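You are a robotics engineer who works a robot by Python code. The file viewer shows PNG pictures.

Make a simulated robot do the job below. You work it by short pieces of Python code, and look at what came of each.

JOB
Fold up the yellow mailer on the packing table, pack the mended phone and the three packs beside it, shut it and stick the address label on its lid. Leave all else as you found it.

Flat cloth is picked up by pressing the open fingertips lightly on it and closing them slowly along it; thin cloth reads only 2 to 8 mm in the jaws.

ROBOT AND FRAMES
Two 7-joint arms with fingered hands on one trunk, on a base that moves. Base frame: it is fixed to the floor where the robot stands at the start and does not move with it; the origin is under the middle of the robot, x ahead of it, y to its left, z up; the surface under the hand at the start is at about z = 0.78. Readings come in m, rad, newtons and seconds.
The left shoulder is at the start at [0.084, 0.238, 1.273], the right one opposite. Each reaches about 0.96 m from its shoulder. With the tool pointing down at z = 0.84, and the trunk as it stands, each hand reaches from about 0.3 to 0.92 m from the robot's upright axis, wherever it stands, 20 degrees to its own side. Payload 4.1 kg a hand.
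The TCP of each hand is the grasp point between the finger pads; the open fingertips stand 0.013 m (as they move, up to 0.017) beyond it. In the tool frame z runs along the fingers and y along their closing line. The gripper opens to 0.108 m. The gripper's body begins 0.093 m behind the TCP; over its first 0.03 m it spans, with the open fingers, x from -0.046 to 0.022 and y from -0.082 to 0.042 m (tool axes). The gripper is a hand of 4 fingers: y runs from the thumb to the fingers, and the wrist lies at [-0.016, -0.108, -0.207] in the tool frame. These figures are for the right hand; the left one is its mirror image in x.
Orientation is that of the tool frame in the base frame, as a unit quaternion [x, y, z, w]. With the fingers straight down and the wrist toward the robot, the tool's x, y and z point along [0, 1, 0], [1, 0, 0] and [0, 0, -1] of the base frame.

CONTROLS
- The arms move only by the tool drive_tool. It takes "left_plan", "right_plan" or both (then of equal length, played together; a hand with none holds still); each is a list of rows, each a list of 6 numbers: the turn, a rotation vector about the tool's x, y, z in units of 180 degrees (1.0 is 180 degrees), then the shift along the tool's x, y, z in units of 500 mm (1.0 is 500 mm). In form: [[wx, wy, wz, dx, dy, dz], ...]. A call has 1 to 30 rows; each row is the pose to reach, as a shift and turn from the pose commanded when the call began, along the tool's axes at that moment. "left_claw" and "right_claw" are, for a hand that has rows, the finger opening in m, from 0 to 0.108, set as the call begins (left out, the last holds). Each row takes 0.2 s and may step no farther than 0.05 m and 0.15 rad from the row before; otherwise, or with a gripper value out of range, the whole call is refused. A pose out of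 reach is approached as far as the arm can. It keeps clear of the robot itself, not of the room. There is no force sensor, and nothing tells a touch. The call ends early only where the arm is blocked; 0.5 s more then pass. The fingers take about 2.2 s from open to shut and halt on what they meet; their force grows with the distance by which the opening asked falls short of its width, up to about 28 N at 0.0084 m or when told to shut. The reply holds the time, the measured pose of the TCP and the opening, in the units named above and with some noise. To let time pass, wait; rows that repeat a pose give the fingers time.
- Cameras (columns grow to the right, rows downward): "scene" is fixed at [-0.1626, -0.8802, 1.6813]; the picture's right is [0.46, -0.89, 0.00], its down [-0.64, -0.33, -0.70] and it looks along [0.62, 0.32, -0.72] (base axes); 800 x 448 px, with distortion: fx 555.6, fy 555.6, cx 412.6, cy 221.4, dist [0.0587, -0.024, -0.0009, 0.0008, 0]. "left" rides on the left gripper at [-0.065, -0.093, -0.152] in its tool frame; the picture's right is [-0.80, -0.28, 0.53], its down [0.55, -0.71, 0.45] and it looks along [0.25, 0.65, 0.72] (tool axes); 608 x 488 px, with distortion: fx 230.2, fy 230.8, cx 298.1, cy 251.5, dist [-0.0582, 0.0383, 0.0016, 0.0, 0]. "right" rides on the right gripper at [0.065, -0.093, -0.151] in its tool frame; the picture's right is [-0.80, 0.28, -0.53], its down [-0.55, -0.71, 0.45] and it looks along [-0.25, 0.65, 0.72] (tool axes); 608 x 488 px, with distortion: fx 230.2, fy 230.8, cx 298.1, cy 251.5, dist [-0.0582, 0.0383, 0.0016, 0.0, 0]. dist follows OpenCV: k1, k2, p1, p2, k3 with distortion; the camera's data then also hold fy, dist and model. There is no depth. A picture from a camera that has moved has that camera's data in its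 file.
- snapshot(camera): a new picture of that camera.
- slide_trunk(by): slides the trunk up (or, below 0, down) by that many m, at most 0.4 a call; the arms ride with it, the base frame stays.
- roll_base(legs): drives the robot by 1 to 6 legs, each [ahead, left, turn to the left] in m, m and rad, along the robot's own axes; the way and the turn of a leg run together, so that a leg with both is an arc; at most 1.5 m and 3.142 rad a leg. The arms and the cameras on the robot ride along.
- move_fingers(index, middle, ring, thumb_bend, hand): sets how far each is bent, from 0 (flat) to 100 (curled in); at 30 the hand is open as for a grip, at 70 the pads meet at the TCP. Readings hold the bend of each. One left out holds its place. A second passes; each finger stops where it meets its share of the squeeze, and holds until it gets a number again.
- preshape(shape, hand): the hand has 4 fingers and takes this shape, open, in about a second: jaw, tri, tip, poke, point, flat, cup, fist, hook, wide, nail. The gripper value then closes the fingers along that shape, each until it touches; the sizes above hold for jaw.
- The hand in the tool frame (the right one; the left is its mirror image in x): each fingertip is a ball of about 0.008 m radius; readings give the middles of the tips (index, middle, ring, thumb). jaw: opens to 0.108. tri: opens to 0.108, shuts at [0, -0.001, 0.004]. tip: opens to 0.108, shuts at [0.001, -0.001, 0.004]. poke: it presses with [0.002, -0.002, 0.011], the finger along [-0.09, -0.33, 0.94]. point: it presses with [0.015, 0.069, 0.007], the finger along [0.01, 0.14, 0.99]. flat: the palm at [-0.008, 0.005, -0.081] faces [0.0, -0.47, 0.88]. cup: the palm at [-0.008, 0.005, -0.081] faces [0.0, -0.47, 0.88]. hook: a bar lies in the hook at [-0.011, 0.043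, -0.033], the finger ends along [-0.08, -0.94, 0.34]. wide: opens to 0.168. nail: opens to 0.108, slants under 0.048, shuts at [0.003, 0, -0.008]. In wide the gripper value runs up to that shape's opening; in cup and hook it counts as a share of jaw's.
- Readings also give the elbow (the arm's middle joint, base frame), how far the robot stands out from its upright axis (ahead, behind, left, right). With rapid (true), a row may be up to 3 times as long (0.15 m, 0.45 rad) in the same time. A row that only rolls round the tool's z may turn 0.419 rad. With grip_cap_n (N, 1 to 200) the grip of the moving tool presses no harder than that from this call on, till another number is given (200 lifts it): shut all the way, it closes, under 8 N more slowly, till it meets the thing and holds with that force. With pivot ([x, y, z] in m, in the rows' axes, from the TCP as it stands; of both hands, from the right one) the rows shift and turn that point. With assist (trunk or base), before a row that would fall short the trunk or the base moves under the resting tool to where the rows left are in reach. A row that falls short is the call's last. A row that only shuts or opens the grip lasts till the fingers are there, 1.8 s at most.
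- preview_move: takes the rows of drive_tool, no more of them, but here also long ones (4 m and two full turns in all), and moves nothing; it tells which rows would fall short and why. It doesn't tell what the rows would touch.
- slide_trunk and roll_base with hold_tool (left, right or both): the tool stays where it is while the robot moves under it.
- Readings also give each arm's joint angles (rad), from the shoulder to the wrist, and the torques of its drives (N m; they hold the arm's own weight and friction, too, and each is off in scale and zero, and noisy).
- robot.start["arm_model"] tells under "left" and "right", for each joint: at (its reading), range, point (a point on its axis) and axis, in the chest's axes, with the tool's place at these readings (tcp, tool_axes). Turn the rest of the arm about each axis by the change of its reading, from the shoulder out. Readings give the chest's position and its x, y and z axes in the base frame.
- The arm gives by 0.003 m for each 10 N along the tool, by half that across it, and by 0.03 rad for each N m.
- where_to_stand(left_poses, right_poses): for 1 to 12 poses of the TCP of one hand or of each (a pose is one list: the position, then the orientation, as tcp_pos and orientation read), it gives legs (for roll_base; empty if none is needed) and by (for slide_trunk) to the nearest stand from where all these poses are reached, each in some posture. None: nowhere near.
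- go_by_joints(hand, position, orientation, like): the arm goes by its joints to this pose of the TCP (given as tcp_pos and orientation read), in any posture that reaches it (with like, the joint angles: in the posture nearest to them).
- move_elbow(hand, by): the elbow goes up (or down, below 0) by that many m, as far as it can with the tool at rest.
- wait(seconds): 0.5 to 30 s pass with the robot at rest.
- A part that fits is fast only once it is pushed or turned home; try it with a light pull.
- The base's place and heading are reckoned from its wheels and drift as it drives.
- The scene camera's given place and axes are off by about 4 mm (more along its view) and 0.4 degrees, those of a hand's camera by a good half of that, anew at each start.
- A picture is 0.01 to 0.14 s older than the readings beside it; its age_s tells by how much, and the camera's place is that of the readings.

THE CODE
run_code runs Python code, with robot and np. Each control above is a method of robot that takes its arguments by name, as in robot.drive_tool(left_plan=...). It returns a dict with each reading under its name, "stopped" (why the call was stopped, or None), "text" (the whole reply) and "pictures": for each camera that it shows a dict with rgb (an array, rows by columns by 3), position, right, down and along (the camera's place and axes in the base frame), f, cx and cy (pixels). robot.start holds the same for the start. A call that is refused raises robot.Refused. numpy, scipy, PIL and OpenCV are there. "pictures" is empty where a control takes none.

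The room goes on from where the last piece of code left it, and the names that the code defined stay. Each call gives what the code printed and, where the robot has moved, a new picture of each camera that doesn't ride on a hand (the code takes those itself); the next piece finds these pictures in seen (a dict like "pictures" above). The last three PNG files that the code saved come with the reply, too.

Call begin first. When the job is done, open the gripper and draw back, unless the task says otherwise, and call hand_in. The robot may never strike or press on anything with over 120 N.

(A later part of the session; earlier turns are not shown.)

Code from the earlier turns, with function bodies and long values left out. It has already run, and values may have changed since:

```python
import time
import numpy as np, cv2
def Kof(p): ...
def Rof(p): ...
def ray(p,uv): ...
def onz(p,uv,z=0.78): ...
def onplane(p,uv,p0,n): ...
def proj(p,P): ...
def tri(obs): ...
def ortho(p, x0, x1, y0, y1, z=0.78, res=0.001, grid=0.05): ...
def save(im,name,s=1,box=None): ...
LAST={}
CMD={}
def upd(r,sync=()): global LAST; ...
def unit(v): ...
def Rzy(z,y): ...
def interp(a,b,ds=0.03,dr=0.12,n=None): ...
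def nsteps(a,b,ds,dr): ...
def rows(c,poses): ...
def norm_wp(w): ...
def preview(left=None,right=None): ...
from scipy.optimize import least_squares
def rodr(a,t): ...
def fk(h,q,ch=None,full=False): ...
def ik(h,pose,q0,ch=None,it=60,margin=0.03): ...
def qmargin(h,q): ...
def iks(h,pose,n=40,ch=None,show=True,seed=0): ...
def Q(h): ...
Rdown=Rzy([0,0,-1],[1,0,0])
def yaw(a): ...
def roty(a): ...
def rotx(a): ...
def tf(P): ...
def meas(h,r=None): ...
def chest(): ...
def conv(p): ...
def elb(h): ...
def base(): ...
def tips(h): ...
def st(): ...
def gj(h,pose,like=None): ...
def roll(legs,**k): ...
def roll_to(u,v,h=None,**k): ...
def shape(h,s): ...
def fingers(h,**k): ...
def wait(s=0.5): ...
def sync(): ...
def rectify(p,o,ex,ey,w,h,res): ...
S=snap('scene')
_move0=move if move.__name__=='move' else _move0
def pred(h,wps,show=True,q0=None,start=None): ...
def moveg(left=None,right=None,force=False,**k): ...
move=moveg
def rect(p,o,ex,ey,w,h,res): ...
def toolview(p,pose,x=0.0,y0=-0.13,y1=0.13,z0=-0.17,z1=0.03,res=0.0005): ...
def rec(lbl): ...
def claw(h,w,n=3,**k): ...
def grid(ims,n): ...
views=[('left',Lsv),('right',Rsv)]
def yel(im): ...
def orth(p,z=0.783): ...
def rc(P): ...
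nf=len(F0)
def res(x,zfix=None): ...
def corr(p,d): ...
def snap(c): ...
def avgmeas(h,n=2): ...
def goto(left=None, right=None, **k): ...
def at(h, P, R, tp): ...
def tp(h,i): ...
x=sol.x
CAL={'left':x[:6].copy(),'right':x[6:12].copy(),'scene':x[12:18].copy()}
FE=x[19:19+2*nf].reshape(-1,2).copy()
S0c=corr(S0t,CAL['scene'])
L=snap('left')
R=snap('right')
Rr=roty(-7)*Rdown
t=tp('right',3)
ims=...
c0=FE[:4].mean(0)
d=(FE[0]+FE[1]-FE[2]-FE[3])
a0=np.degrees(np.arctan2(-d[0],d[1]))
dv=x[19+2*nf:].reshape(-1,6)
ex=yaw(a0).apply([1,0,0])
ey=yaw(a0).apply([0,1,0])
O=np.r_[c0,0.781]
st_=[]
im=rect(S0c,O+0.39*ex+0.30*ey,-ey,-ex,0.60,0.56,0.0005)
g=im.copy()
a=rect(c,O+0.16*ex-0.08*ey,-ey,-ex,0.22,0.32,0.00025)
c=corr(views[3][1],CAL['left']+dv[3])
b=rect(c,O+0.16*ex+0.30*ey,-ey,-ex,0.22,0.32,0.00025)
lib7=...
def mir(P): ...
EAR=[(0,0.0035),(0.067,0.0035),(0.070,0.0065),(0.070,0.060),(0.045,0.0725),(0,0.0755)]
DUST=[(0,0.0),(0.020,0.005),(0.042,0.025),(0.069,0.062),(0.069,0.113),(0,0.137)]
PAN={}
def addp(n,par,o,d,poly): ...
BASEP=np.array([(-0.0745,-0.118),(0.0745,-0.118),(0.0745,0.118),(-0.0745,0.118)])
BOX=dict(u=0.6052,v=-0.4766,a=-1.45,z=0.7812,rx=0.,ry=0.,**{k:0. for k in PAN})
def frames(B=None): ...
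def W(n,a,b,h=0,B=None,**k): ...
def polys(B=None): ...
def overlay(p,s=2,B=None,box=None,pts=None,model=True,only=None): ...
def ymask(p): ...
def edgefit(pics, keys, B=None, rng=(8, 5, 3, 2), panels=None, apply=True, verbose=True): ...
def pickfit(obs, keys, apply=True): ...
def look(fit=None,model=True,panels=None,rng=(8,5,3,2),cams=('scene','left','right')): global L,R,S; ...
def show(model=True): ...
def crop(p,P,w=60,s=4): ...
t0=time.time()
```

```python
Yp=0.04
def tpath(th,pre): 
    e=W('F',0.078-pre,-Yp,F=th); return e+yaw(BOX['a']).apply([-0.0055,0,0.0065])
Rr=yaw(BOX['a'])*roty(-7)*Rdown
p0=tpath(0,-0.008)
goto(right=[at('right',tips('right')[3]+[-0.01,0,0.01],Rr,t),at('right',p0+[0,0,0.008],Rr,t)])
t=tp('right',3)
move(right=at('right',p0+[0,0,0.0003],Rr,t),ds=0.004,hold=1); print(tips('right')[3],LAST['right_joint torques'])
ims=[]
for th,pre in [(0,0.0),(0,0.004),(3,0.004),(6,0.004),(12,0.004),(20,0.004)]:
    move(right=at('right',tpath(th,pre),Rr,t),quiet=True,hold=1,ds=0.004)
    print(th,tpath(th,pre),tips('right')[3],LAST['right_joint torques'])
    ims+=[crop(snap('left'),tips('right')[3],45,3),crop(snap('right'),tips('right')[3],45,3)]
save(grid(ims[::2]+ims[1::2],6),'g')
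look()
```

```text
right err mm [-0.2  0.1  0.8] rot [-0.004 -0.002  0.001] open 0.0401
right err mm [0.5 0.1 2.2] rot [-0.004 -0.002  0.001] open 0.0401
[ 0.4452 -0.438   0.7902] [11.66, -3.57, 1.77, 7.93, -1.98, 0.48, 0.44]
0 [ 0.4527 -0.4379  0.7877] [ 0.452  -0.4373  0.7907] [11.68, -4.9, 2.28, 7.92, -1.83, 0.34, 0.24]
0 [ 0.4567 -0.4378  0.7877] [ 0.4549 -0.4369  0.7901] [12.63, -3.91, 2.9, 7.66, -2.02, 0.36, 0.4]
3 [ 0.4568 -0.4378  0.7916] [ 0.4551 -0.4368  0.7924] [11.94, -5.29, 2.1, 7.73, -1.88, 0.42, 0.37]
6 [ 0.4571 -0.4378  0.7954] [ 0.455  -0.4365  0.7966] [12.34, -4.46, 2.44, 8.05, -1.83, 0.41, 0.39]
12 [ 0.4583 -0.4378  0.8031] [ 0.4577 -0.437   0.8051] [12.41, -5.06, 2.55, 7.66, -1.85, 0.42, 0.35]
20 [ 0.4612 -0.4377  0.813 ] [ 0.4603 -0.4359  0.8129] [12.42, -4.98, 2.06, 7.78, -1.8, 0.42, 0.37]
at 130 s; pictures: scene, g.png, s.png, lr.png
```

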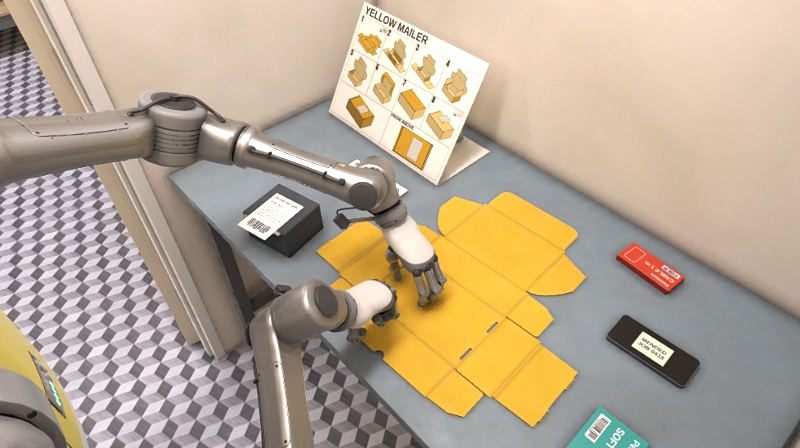

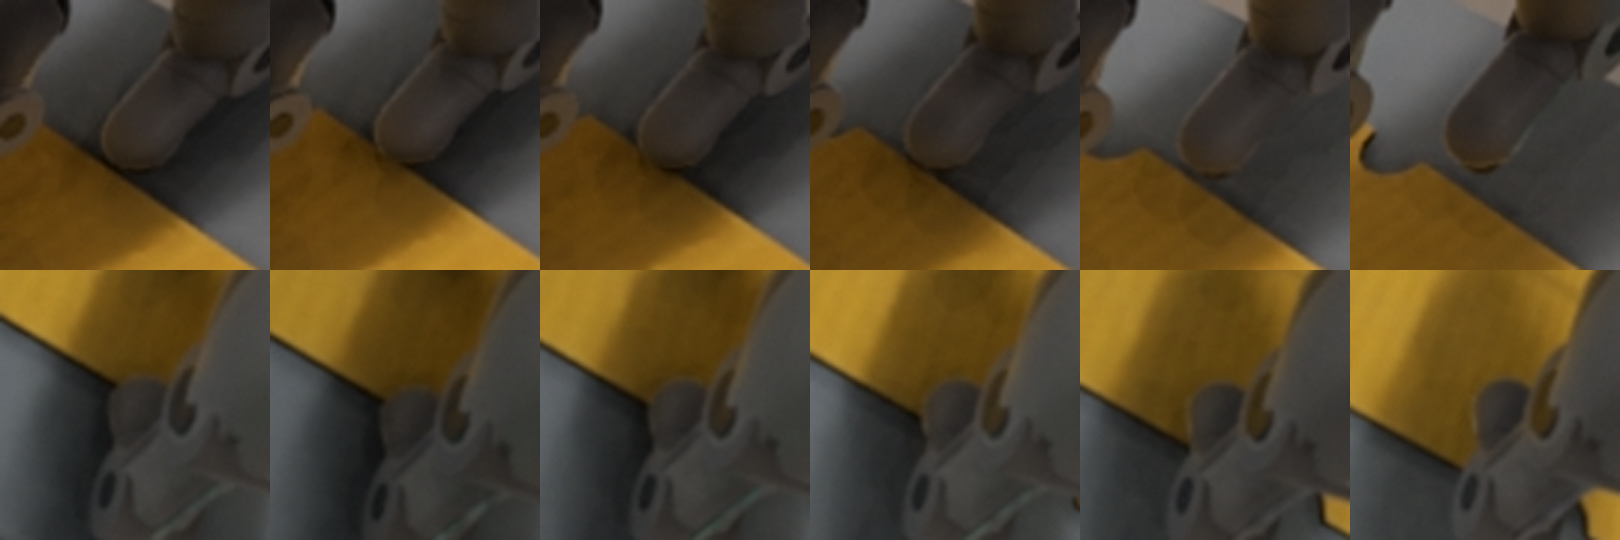

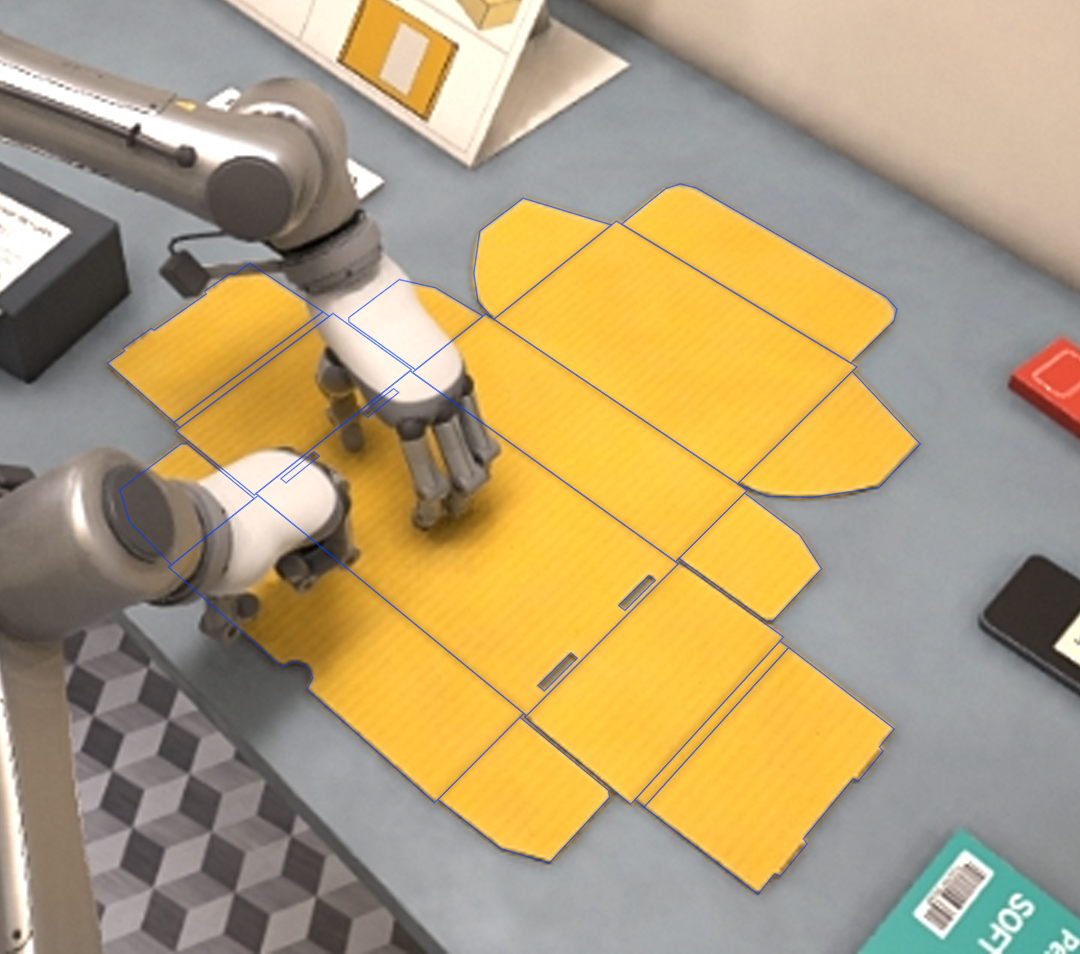

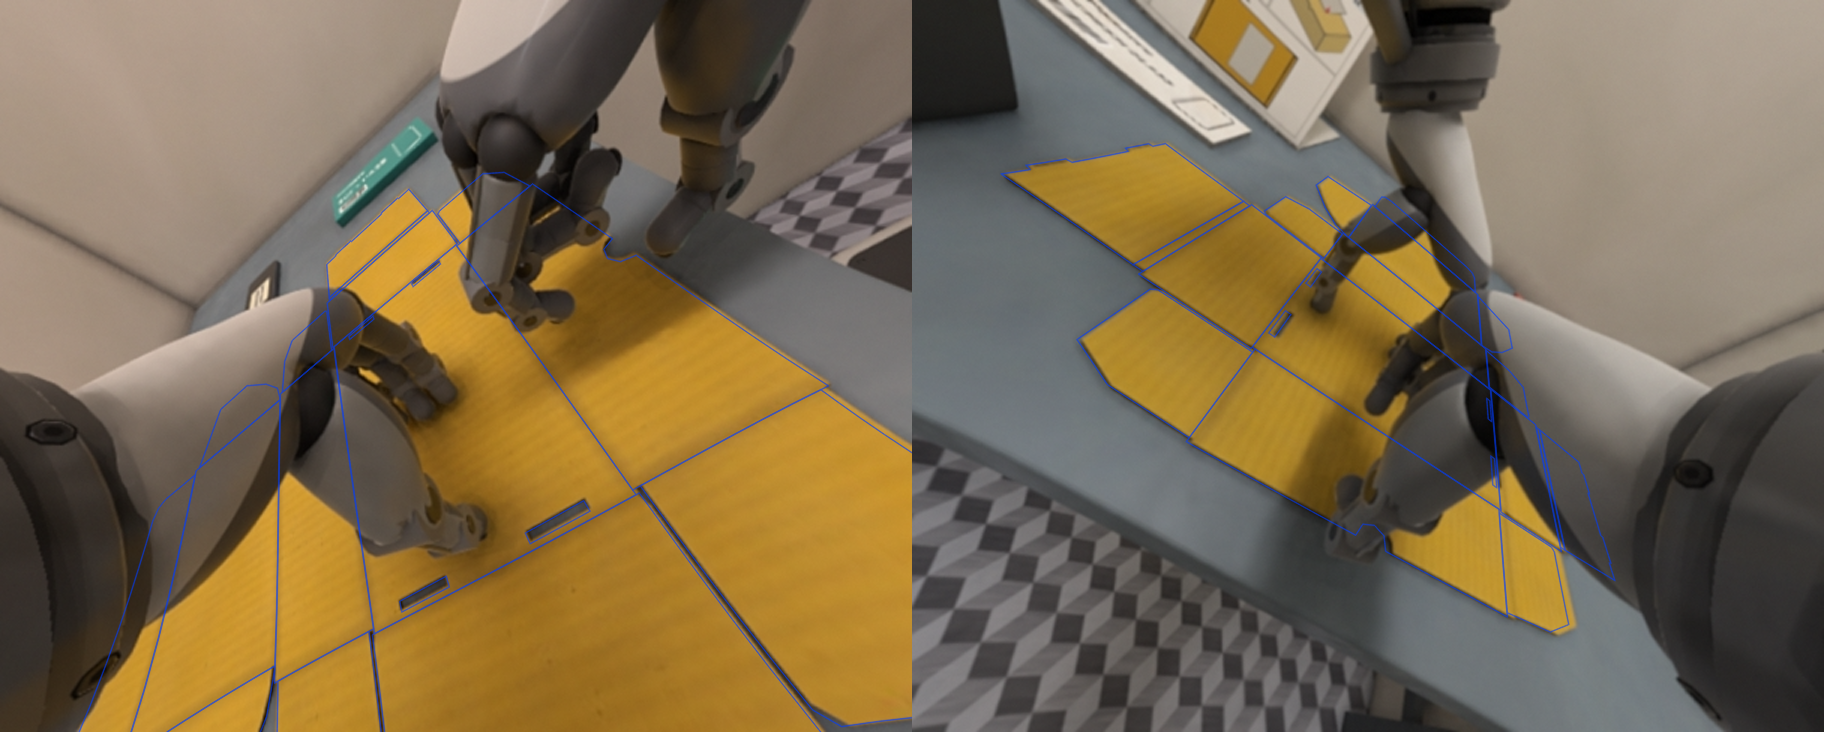

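```python
move(right=[at('right',p0+[0,0,0.015],Rr,t),at('right',p0+[0,0,0.003],Rr,t)],quiet=True)
move(right=at('right',p0+[0,0,-0.003],Rr,t),ds=0.002,hold=1); print(tips('right')[3],LAST['right_joint torques'])
ims=[]
for th,pre,dz in [(0,0.002,-0.003),(0,0.008,-0.003),(0,0.008,0),(3,0.008,0),(7,0.008,0),(15,0.008,0)]:
    move(right=at('right',tpath(th,pre)+[0,0,dz],Rr,t),quiet=True,hold=1,ds=0.004)
    print(th,tpath(th,pre),tips('right')[3],LAST['right_joint torques'])
    ims+=[crop(snap('left'),tips('right')[3],45,3),crop(snap('right'),tips('right')[3],45,3)]
save(grid(ims[::2]+ims[1::2],6),'g')
look()
```

```text
right err mm [-1.6  0.8  1.9] rot [-0.001 -0.004  0.001] open 0.0405
[ 0.4423 -0.4366  0.7881] [10.42, -4.24, 2.1, 6.46, -1.25, 0.26, 0.38]
0 [ 0.4547 -0.4379  0.7877] [ 0.4518 -0.4379  0.7892] [9.67, -2.53, 1.77, 4.85, -1.17, 0.1, 0.24]
0 [ 0.4607 -0.4377  0.7877] [ 0.4543 -0.4383  0.7899] [11.19, -2.05, 3.33, 4.88, -1.9, 0.57, 0.4]
0 [ 0.4607 -0.4377  0.7877] [ 0.454  -0.4378  0.7894] [14.43, -2.79, 4.11, 6.68, -2.8, 1.28, 0.49]
3 [ 0.4608 -0.4377  0.7914] [ 0.4551 -0.4379  0.7917] [16.4, -3.28, 4.97, 7.65, -3.05, 1.59, 0.41]
7 [ 0.4612 -0.4377  0.7962] [ 0.4603 -0.4382  0.7988] [11.2, -4.36, 2.03, 8.02, -1.81, 0.46, 0.43]
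15 [ 0.4631 -0.4377  0.8058] [ 0.4614 -0.4375  0.8081] [12.18, -4.6, 2.43, 7.7, -1.87, 0.4, 0.38]
at 138 s; pictures: scene, g.png, s.png, lr.png
```

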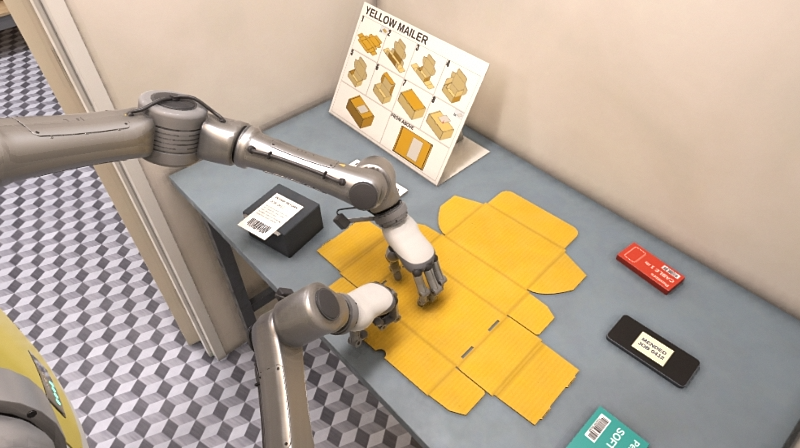

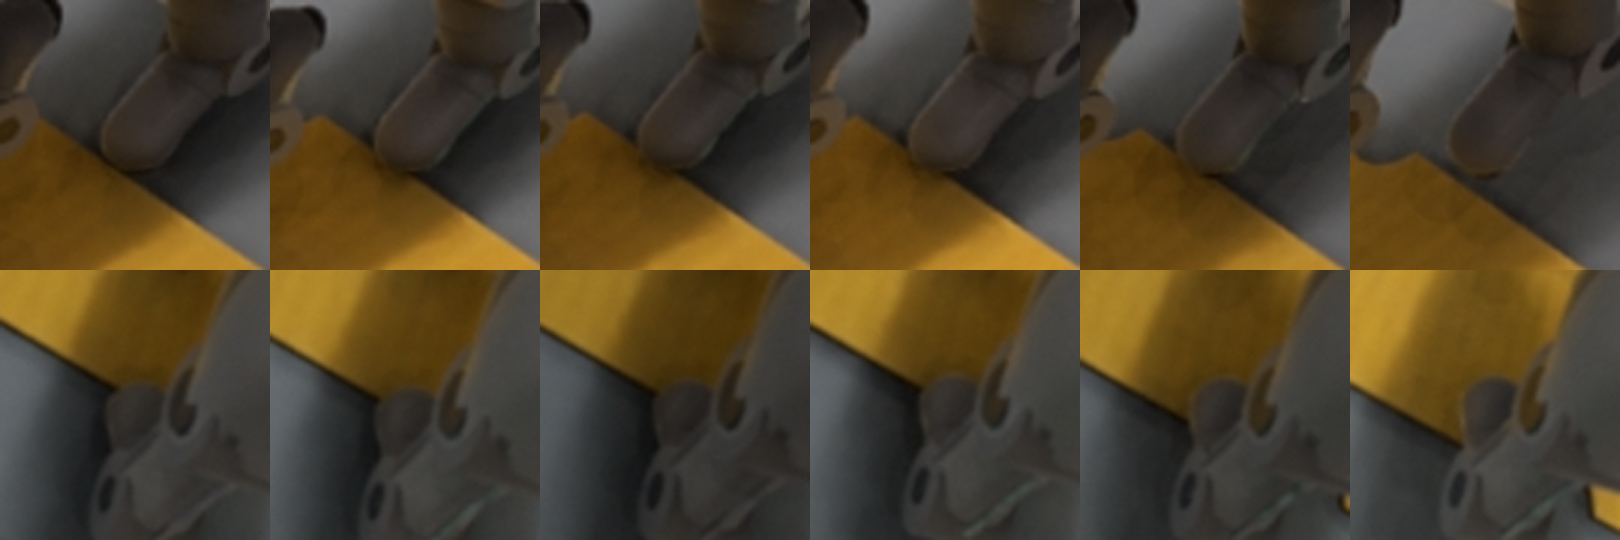

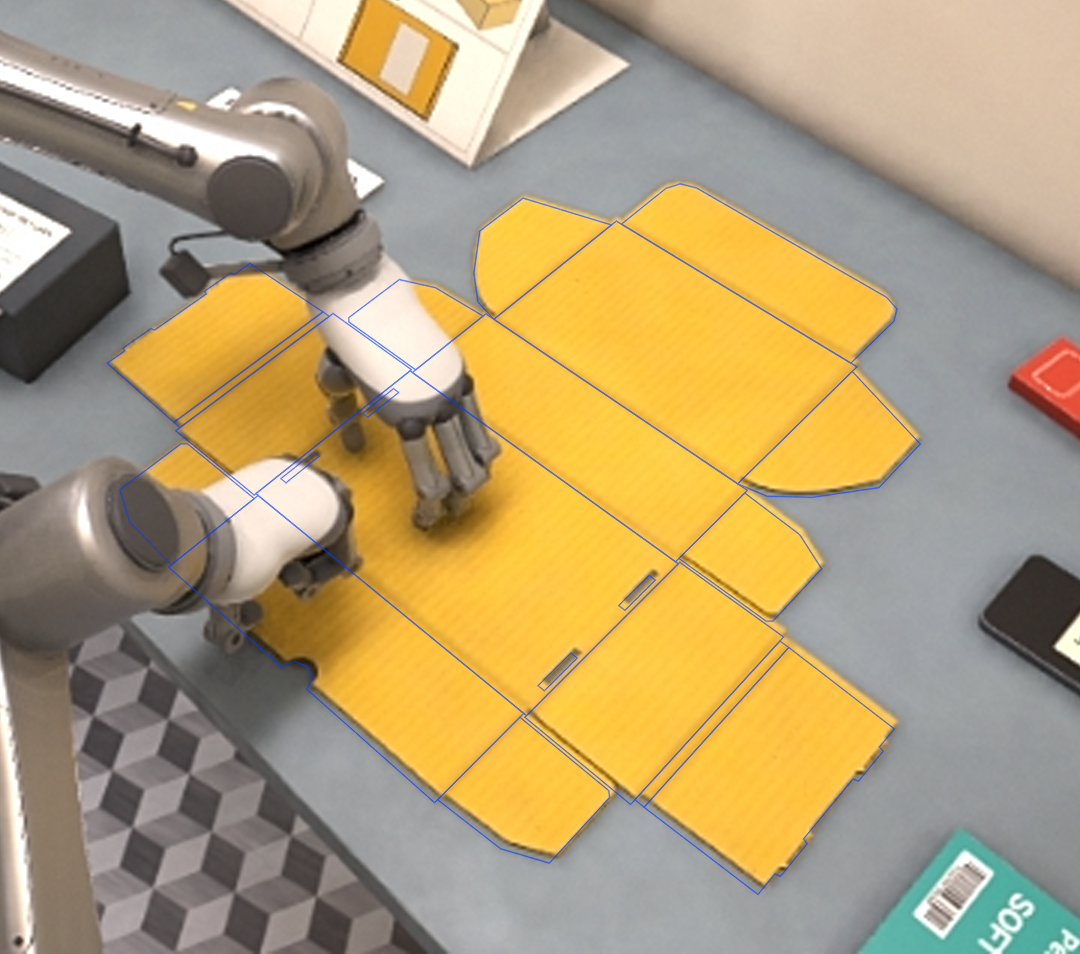

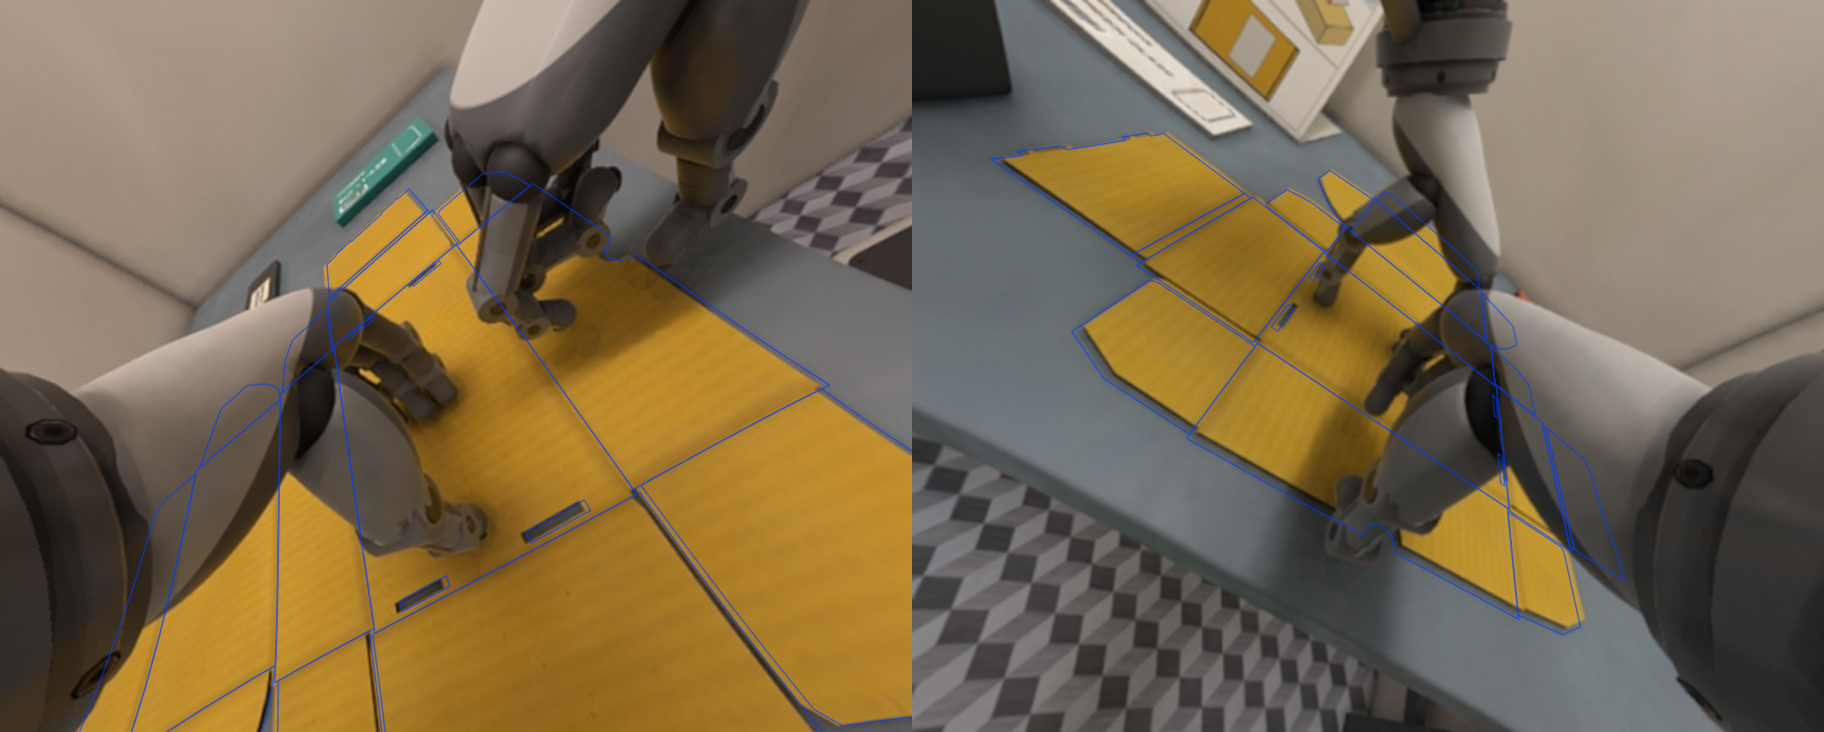

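```python
move(right=[(CMD['right'][0]+[-0.01,-0.03,0.06],Rr),([0.47,-0.70,0.93],yaw(30)*Rdown)],quiet=True)
p,Rl=CMD['left']; print(p)
move(left=(p+[0,0,0.003],Rl),hold=1); print(LAST['left_joint torques'])
p=CMD['left'][0]
move(left=(p+[-0.03,0,0.0],yaw(-1)*Rl),ds=0.005,hold=1); print(LAST['left_joint torques'])
BOX['u']-=0.025
look(['u','v','a'],rng=(16,10,5,3,2))
```

```text
ELBOW NEAR WALL [ 0.3748 -0.0878  1.1274] [ 0.1002 -0.9474  1.0485]
[ 0.6   -0.415  0.788]
left err mm [ 2.5 -1.5  5.2] rot [-0.003 -0.005  0.001] open 0.0598
ELBOW NEAR WALL [ 0.3748 -0.0878  1.1274] [ 0.1002 -0.9474  1.0485]
[18.53, 4.15, 4.38, 2.09, -0.2, -0.45, -0.03]
left err mm [ 4.2 -3.   4.4] rot [-0.003 -0.005  0.003] open 0.0591
ELBOW NEAR WALL [ 0.3676 -0.072   1.1265] [ 0.1002 -0.9474  1.0485]
[17.35, 4.27, 4.48, 1.78, 0.08, -1.04, -0.02]
{'u': 0.6156, 'v': -0.4742, 'a': 1.7} n 636 med 0.34
at 143 s; pictures: scene, s.png, lr.png
```

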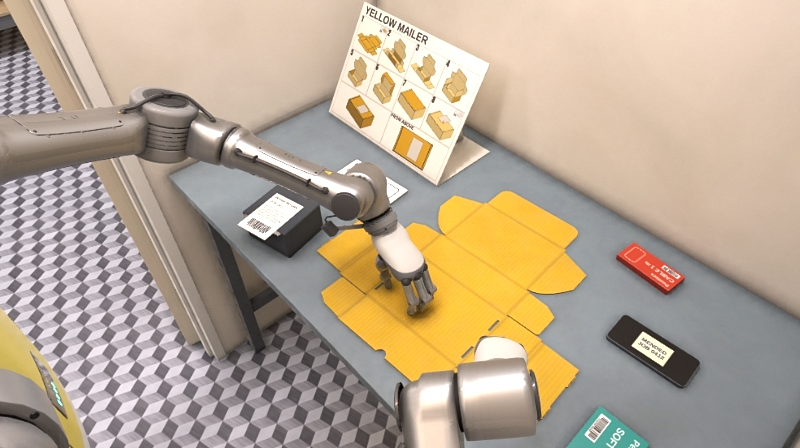

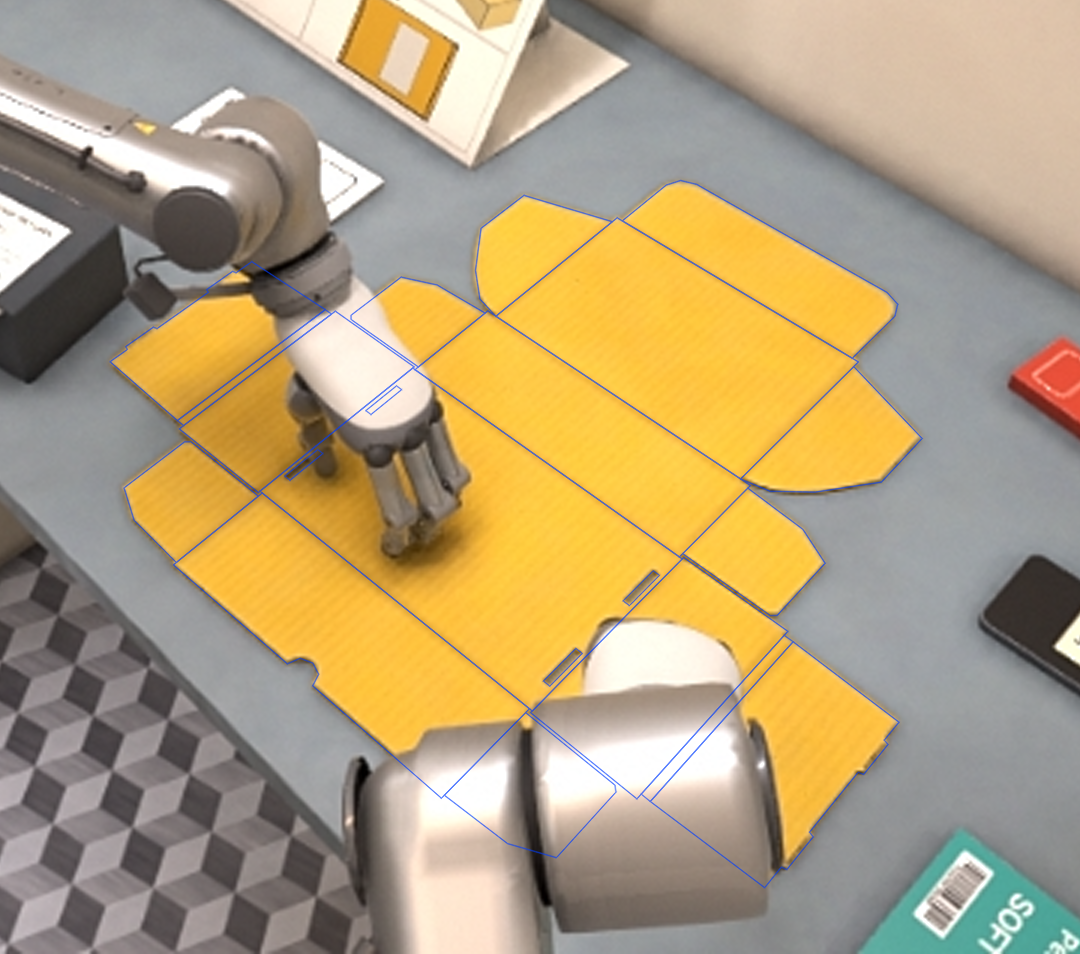

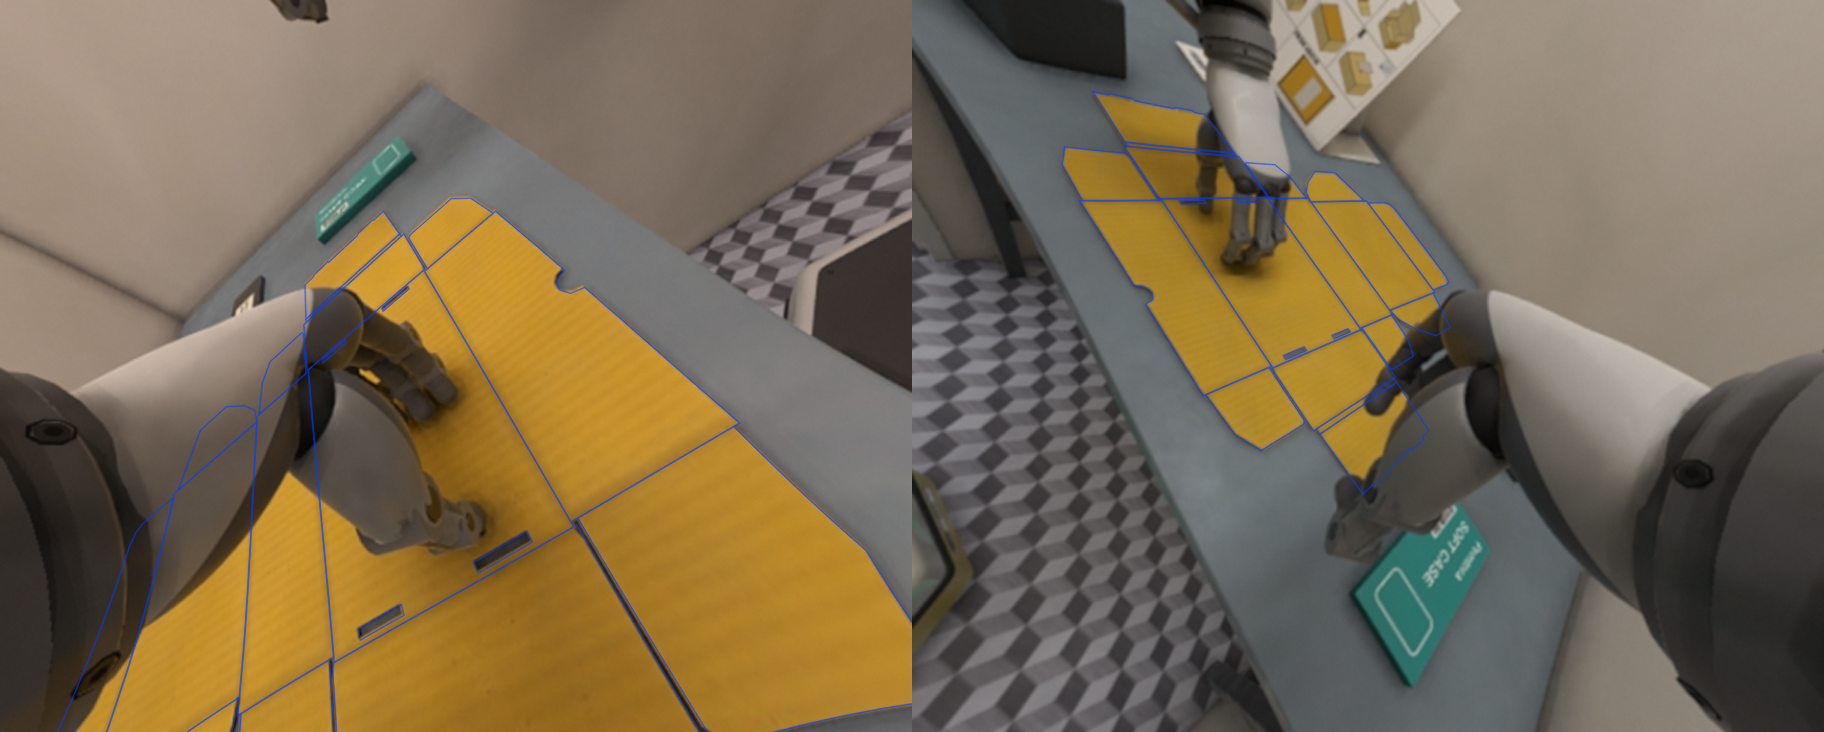

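```python
upd(robot.move_elbow(hand='right',by=-0.08),('right',)); print(elb('right'))
p,Rl=CMD['left']
move(left=(p+[0,0,0.03],Rl),quiet=True); claw('left',0.108)
Rl=yaw(-90)*roty(-12)*Rdown
t=(tp('left',0)+tp('left',1))/2
goto(left=at('left',[0.64,-0.50,0.805],Rl,t))
move(left=at('left',[0.64,-0.50,0.787],Rl,t),ds=0.004,hold=1); print(tips('left'),LAST['left_joint torques'])
move(left=at('left',[0.61,-0.50,0.787],Rl,t),ds=0.005,hold=1); print(tips('left'),LAST['left_joint torques'])
look(['u','v','a'],rng=(16,10,5,3,2))
```

```text
[ 0.1001 -0.8666  0.9679]
left err mm [2.6 0.2 5. ] rot [ 0.018 -0.012 -0.011] open 0.1076
STOPPED: stopped in row 6 (left hand): the arm was blocked; the commanded pose is now the measured one
left [ 0.6478 -0.4443  0.7997] z [ 0.05 -0.1  -0.99] y [-0.02 -1.    0.1 ] open 0.105 q [ 1.09  0.33 -1.15  0.96  1.78 -0.86 -1.08] elb [ 0.38 -0.14  1.11]
right [ 0.4691 -0.7009  0.9315] z [ 0.  0. -1.] y [0.87 0.5  0.  ] open 0.0397 q [ 0.19  0.63 -0.15  2.26  0.75 -1.53  0.1 ] elb [ 0.1  -0.87  0.96]
base [-0.062 -0.405 -1.152] chestz 1.2663 t 150.7
Traceback (most recent call last):
  File "code28", line 8, in <module>
    move(left=at('left',[0.64,-0.50,0.787],Rl,t),ds=0.004,hold=1); print(tips('left'),LAST['left_joint torques'])
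    ~~~~^^^^^^^^^^^^^^^^^^^^^^^^^^^^^^^^^^^^^^^^^^^^^^^^^^^^^^^^^
RuntimeError: stopped
at 151 s; pictures: scene
```

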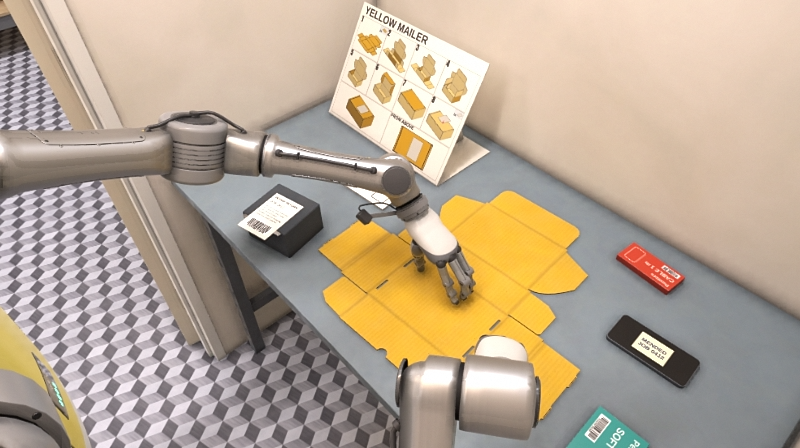

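```python
print(LAST['left_joint torques'],tips('left'))
p,_=CMD['left']; move(left=(p+[0,0,0.03],CMD['left'][1]))
lib8=r'''
ZMIN=0.782
def moveg(left=None,right=None,force=False,zmin=None,**k):
    for h,w in (('left',left),('right',right)):
        if w is None: continue
        r=pred(h,w,show=False)
        bad=r['e']>0.008 or (h=='left' and r['out']>0.16) or (h=='right' and r['out']<-0.96) or r['zmin']<0.87
        T=np.array(LAST[h+'_fingertips'])
        for p,R_ in norm_wp(w):
            P=p+R_.apply(T); on=P[:,0]>0.405+0.028*(P[:,1]+0.47)
            if (P[on,2]<(zmin or ZMIN)).any(): print('tips low',P); bad=True; break
        if bad:
            pred(h,w)
            if not force: raise RuntimeError('guard: '+h)
    ok=_move0(left=left,right=right,**k)
    if elb('left')[1]>0.15 or elb('right')[1]<-0.95: print('ELBOW NEAR WALL',elb('left'),elb('right'))
    if not ok: raise RuntimeError('stopped')
    return ok
move=moveg
def force(h,tau0=None):
    # rough outside force on the hand from the change in torques
    _,_,pts,axs=fk(h,Q(h),full=True); p=meas(h)[0]
    J=np.cross(axs,p-pts); d=np.array(LAST[h+'_joint torques'])-tau0
    w=1/np.array([1,1,0.5,0.4,0.15,0.15,0.08])
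    return -np.linalg.lstsq(J*w[:,None],d*w,rcond=None)[0]
def tau(h): return np.array(LAST[h+'_joint torques'])
'''
open('lib8.py','w').write(lib8); exec(lib8)
claw('left',0.108)
Rl=yaw(-90)*Rdown
goto(left=([0.64,-0.455,0.805],Rl)); t0=tau('left'); print(tips('left'))
move(left=([0.64,-0.455,0.7905],Rl),ds=0.004,hold=1); print(tips('left'),force('left',t0))
move(left=([0.61,-0.455,0.7905],Rl),ds=0.005,hold=1); print(tips('left'),force('left',t0))
look(['u','v','a'],rng=(16,10,5,3,2))
```

```text
[18.03, 1.39, 3.24, 1.98, 0.26, -0.29, 0.42] [[ 0.6387 -0.5017  0.7995]
 [ 0.6566 -0.5055  0.802 ]
 [ 0.6738 -0.5063  0.8066]
 [ 0.6543 -0.3927  0.7904]]
left err mm [-3.6  1.1 -5. ] rot [-0.043  0.007 -0.012] open 0.1079
left err mm [1.9 0.6 0.7] rot [ 0.004 -0.001 -0.001] open 0.1079
[[ 0.6336 -0.5117  0.8001]
 [ 0.6516 -0.5153  0.8014]
 [ 0.6691 -0.5162  0.805 ]
 [ 0.6494 -0.3934  0.8039]]
left err mm [2.5 0.6 3.2] rot [-0.013 -0.006 -0.001] open 0.1049
[[ 0.6341 -0.5146  0.7905]
 [ 0.6523 -0.5154  0.7905]
 [ 0.6698 -0.5162  0.7942]
 [ 0.65   -0.3935  0.7908]] [1.1074 1.2135 9.0246]
left err mm [ 3.8 -2.3  3.6] rot [-0.013 -0.008  0.005] open 0.1041
[[ 0.6061 -0.5182  0.7914]
 [ 0.6232 -0.5199  0.7912]
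 [ 0.6414 -0.5189  0.7946]
 [ 0.621  -0.3963  0.7913]] [ 3.0335 -2.1986  7.7478]
{'u': 0.6178, 'v': -0.475, 'a': 1.5} n 660 med 0.34
at 159 s; pictures: scene, s.png, lr.png
```

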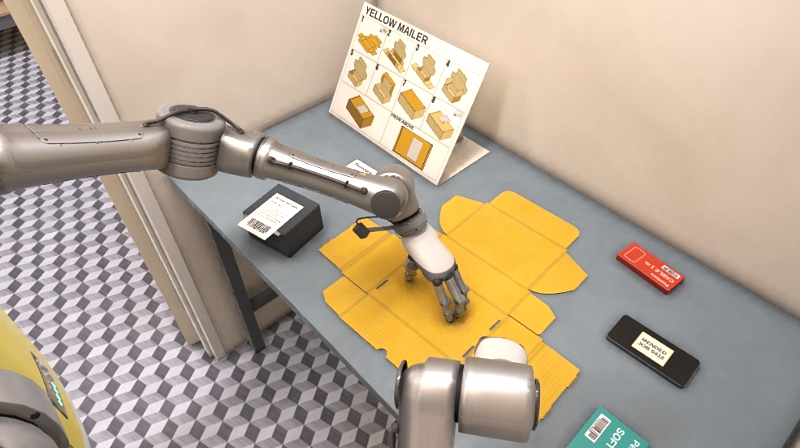

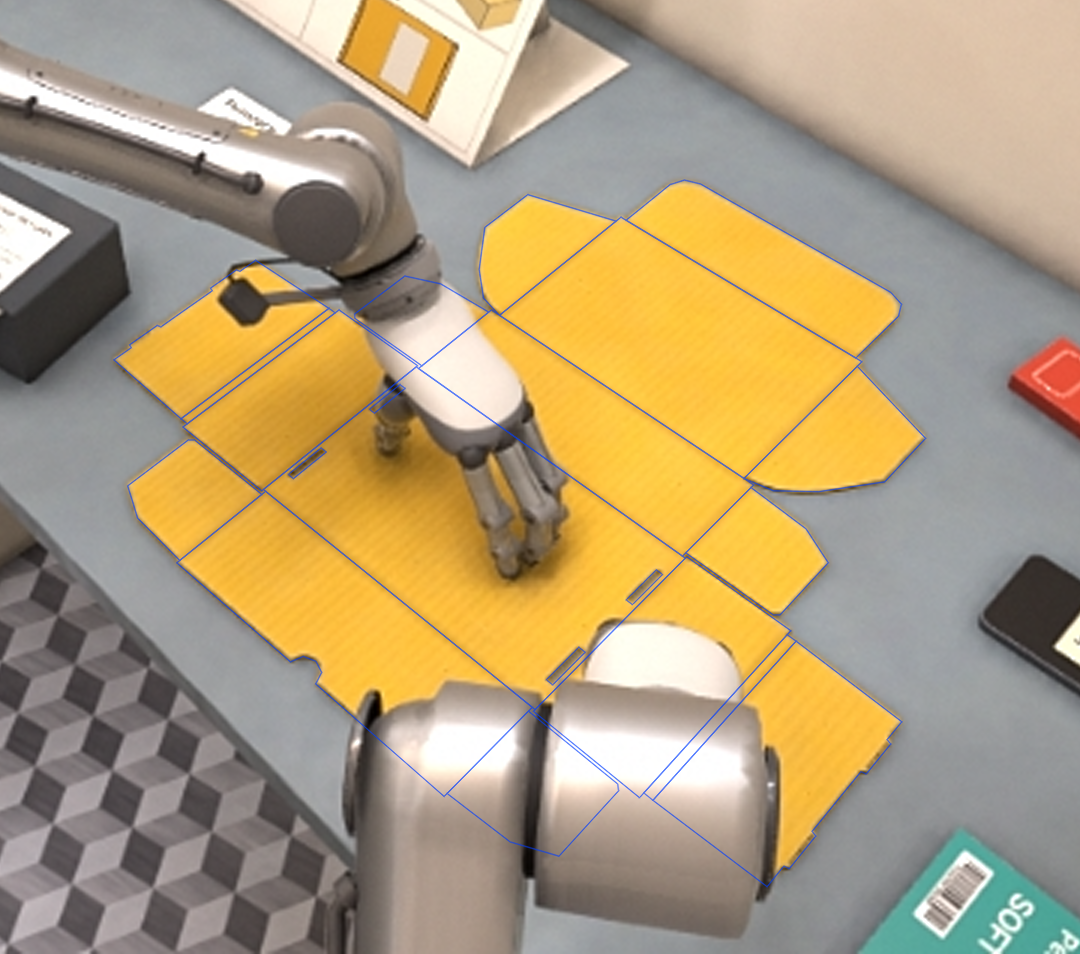

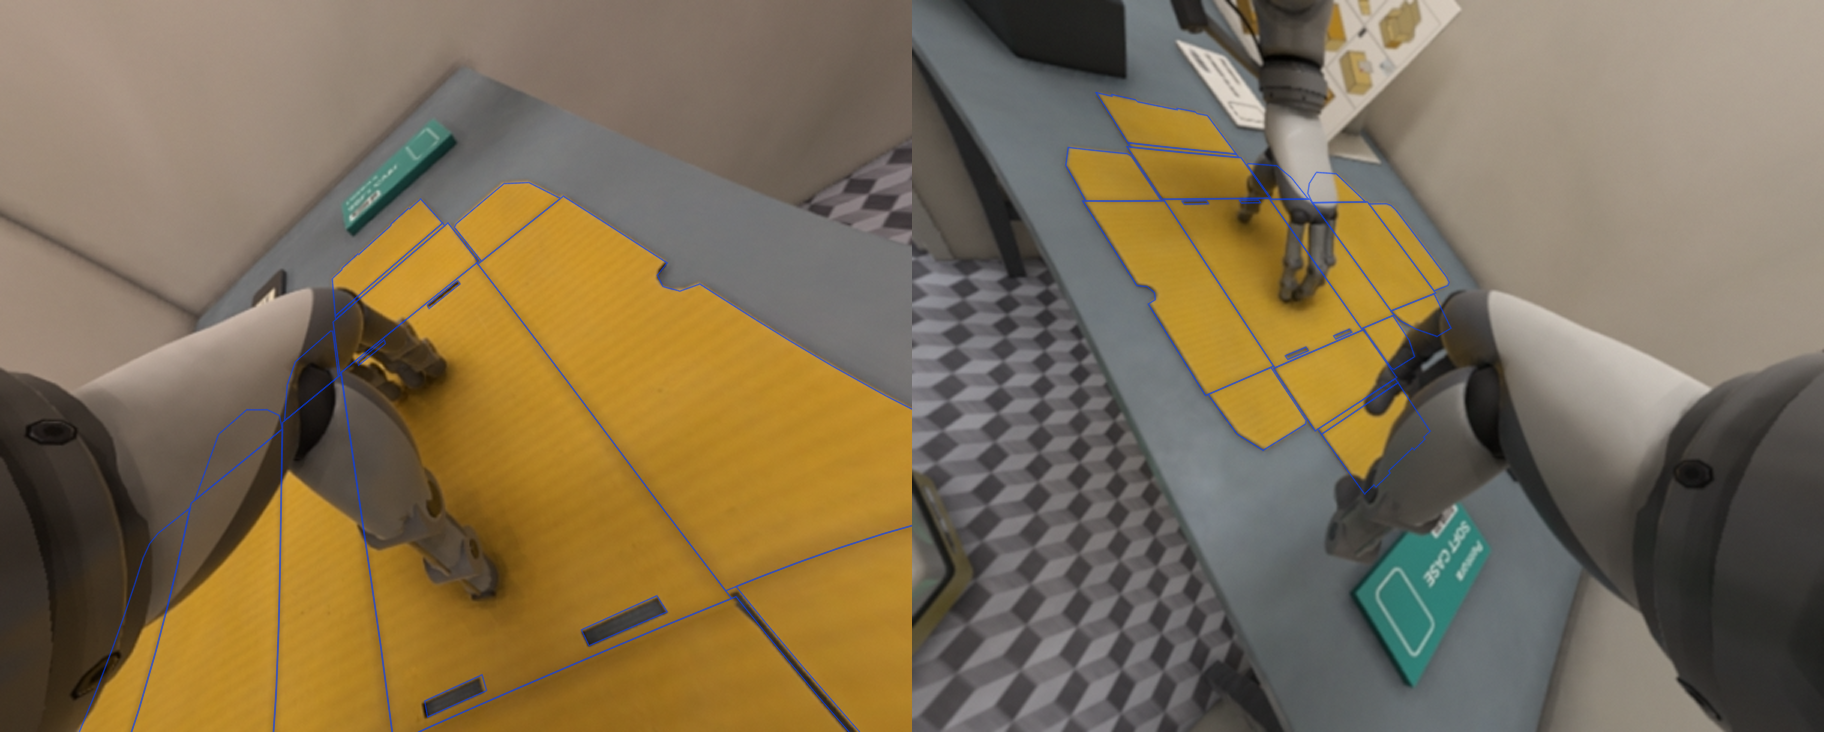

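```python
p,Rl=CMD['left']; move(left=(p+[0,0,0.06],Rl),quiet=True)
shape('left','poke'); shape('right','poke'); wait(1)
Rl=yaw(-35)*Rdown; Rr=yaw(35)*Rdown
tl=tp('left',0); tr=tp('right',0); print(tl,tr)
def BP(X,Y,z,B=None): 
    P=W('base',X,Y,B=B); P[2]=z; return P
goto(left=[at('left',BP(0.09,0.235,0.85),Rl,tl),at('left',BP(0.09,0.235,0.797),Rl,tl)],right=[at('right',BP(0.09,-0.235,0.85),Rr,tr),at('right',BP(0.09,-0.235,0.797),Rr,tr)])
tl=tp('left',0); tr=tp('right',0); t0l=tau('left'); t0r=tau('right')
move(left=at('left',BP(0.09,0.235,0.787),Rl,tl),right=at('right',BP(0.09,-0.235,0.787),Rr,tr),ds=0.003,hold=1)
print(tips('left')[0],tips('right')[0],force('left',t0l),force('right',t0r))
B2=dict(BOX); B2.update(u=BOX['u']-0.04,a=-1.5)
move(left=at('left',BP(0.076,0.235,0.787,B2),Rl,tl),right=at('right',BP(0.076,-0.235,0.787,B2),Rr,tr),ds=0.006,hold=1)
print(tips('left')[0],tips('right')[0],force('left',t0l),force('right',t0r))
BOX.update(B2); look(['u','v','a'],rng=(16,10,5,3,2)); st()
```

```text
[-0.0023 -0.0013  0.0037] [ 0.0033 -0.0018  0.0033]
left err mm [-0.2 -0.2  0.4] rot [0.002 0.001 0.002] open 0.0001
right err mm [-0.5  1.6  0.7] rot [-0.004  0.001 -0.001] open 0.0
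left err mm [-1.3 -1.   0.9] rot [0.002 0.001 0.004] open 0.0001
right err mm [-2.1  2.1  1.9] rot [-0.     0.    -0.001] open 0.0
[ 0.7003 -0.2387  0.7879] [ 0.7124 -0.7072  0.7885] [ 2.7691 -0.1957 -0.068 ] [0.8747 0.6197 2.4638]
left err mm [-2.  -1.6  0.1] rot [0.002 0.001 0.004] open 0.0001
right err mm [-1.4  2.1  2. ] rot [-0.003 -0.001 -0.001] open 0.0
[ 0.6589 -0.2447  0.7876] [ 0.6445 -0.711   0.789 ] [ 3.4592 -0.8437  0.3867] [2.6151 0.984  3.055 ]
{'u': 0.578, 'v': -0.4729, 'a': -1.8} n 664 med 0.37
left [ 0.6603 -0.2425  0.7908] z [-0.  0. -1.] y [ 0.82 -0.57 -0.  ] open 0.0001 q [ 0.9   0.76 -1.3   1.46  0.84 -0.61  0.53] elb [0.32 0.03 1.11]
right [ 0.6471 -0.7129  0.7916] z [ 0. -0. -1.] y [ 0.82  0.57 -0.  ] open 0.0 q [ 0.51  0.5  -0.3   1.38  0.83 -1.11 -0.35] elb [ 0.22 -0.81  0.99]
base [-0.063 -0.405 -1.21 ] chestz 1.2662 t 173.6
at 174 s; pictures: scene, s.png, lr.png
```

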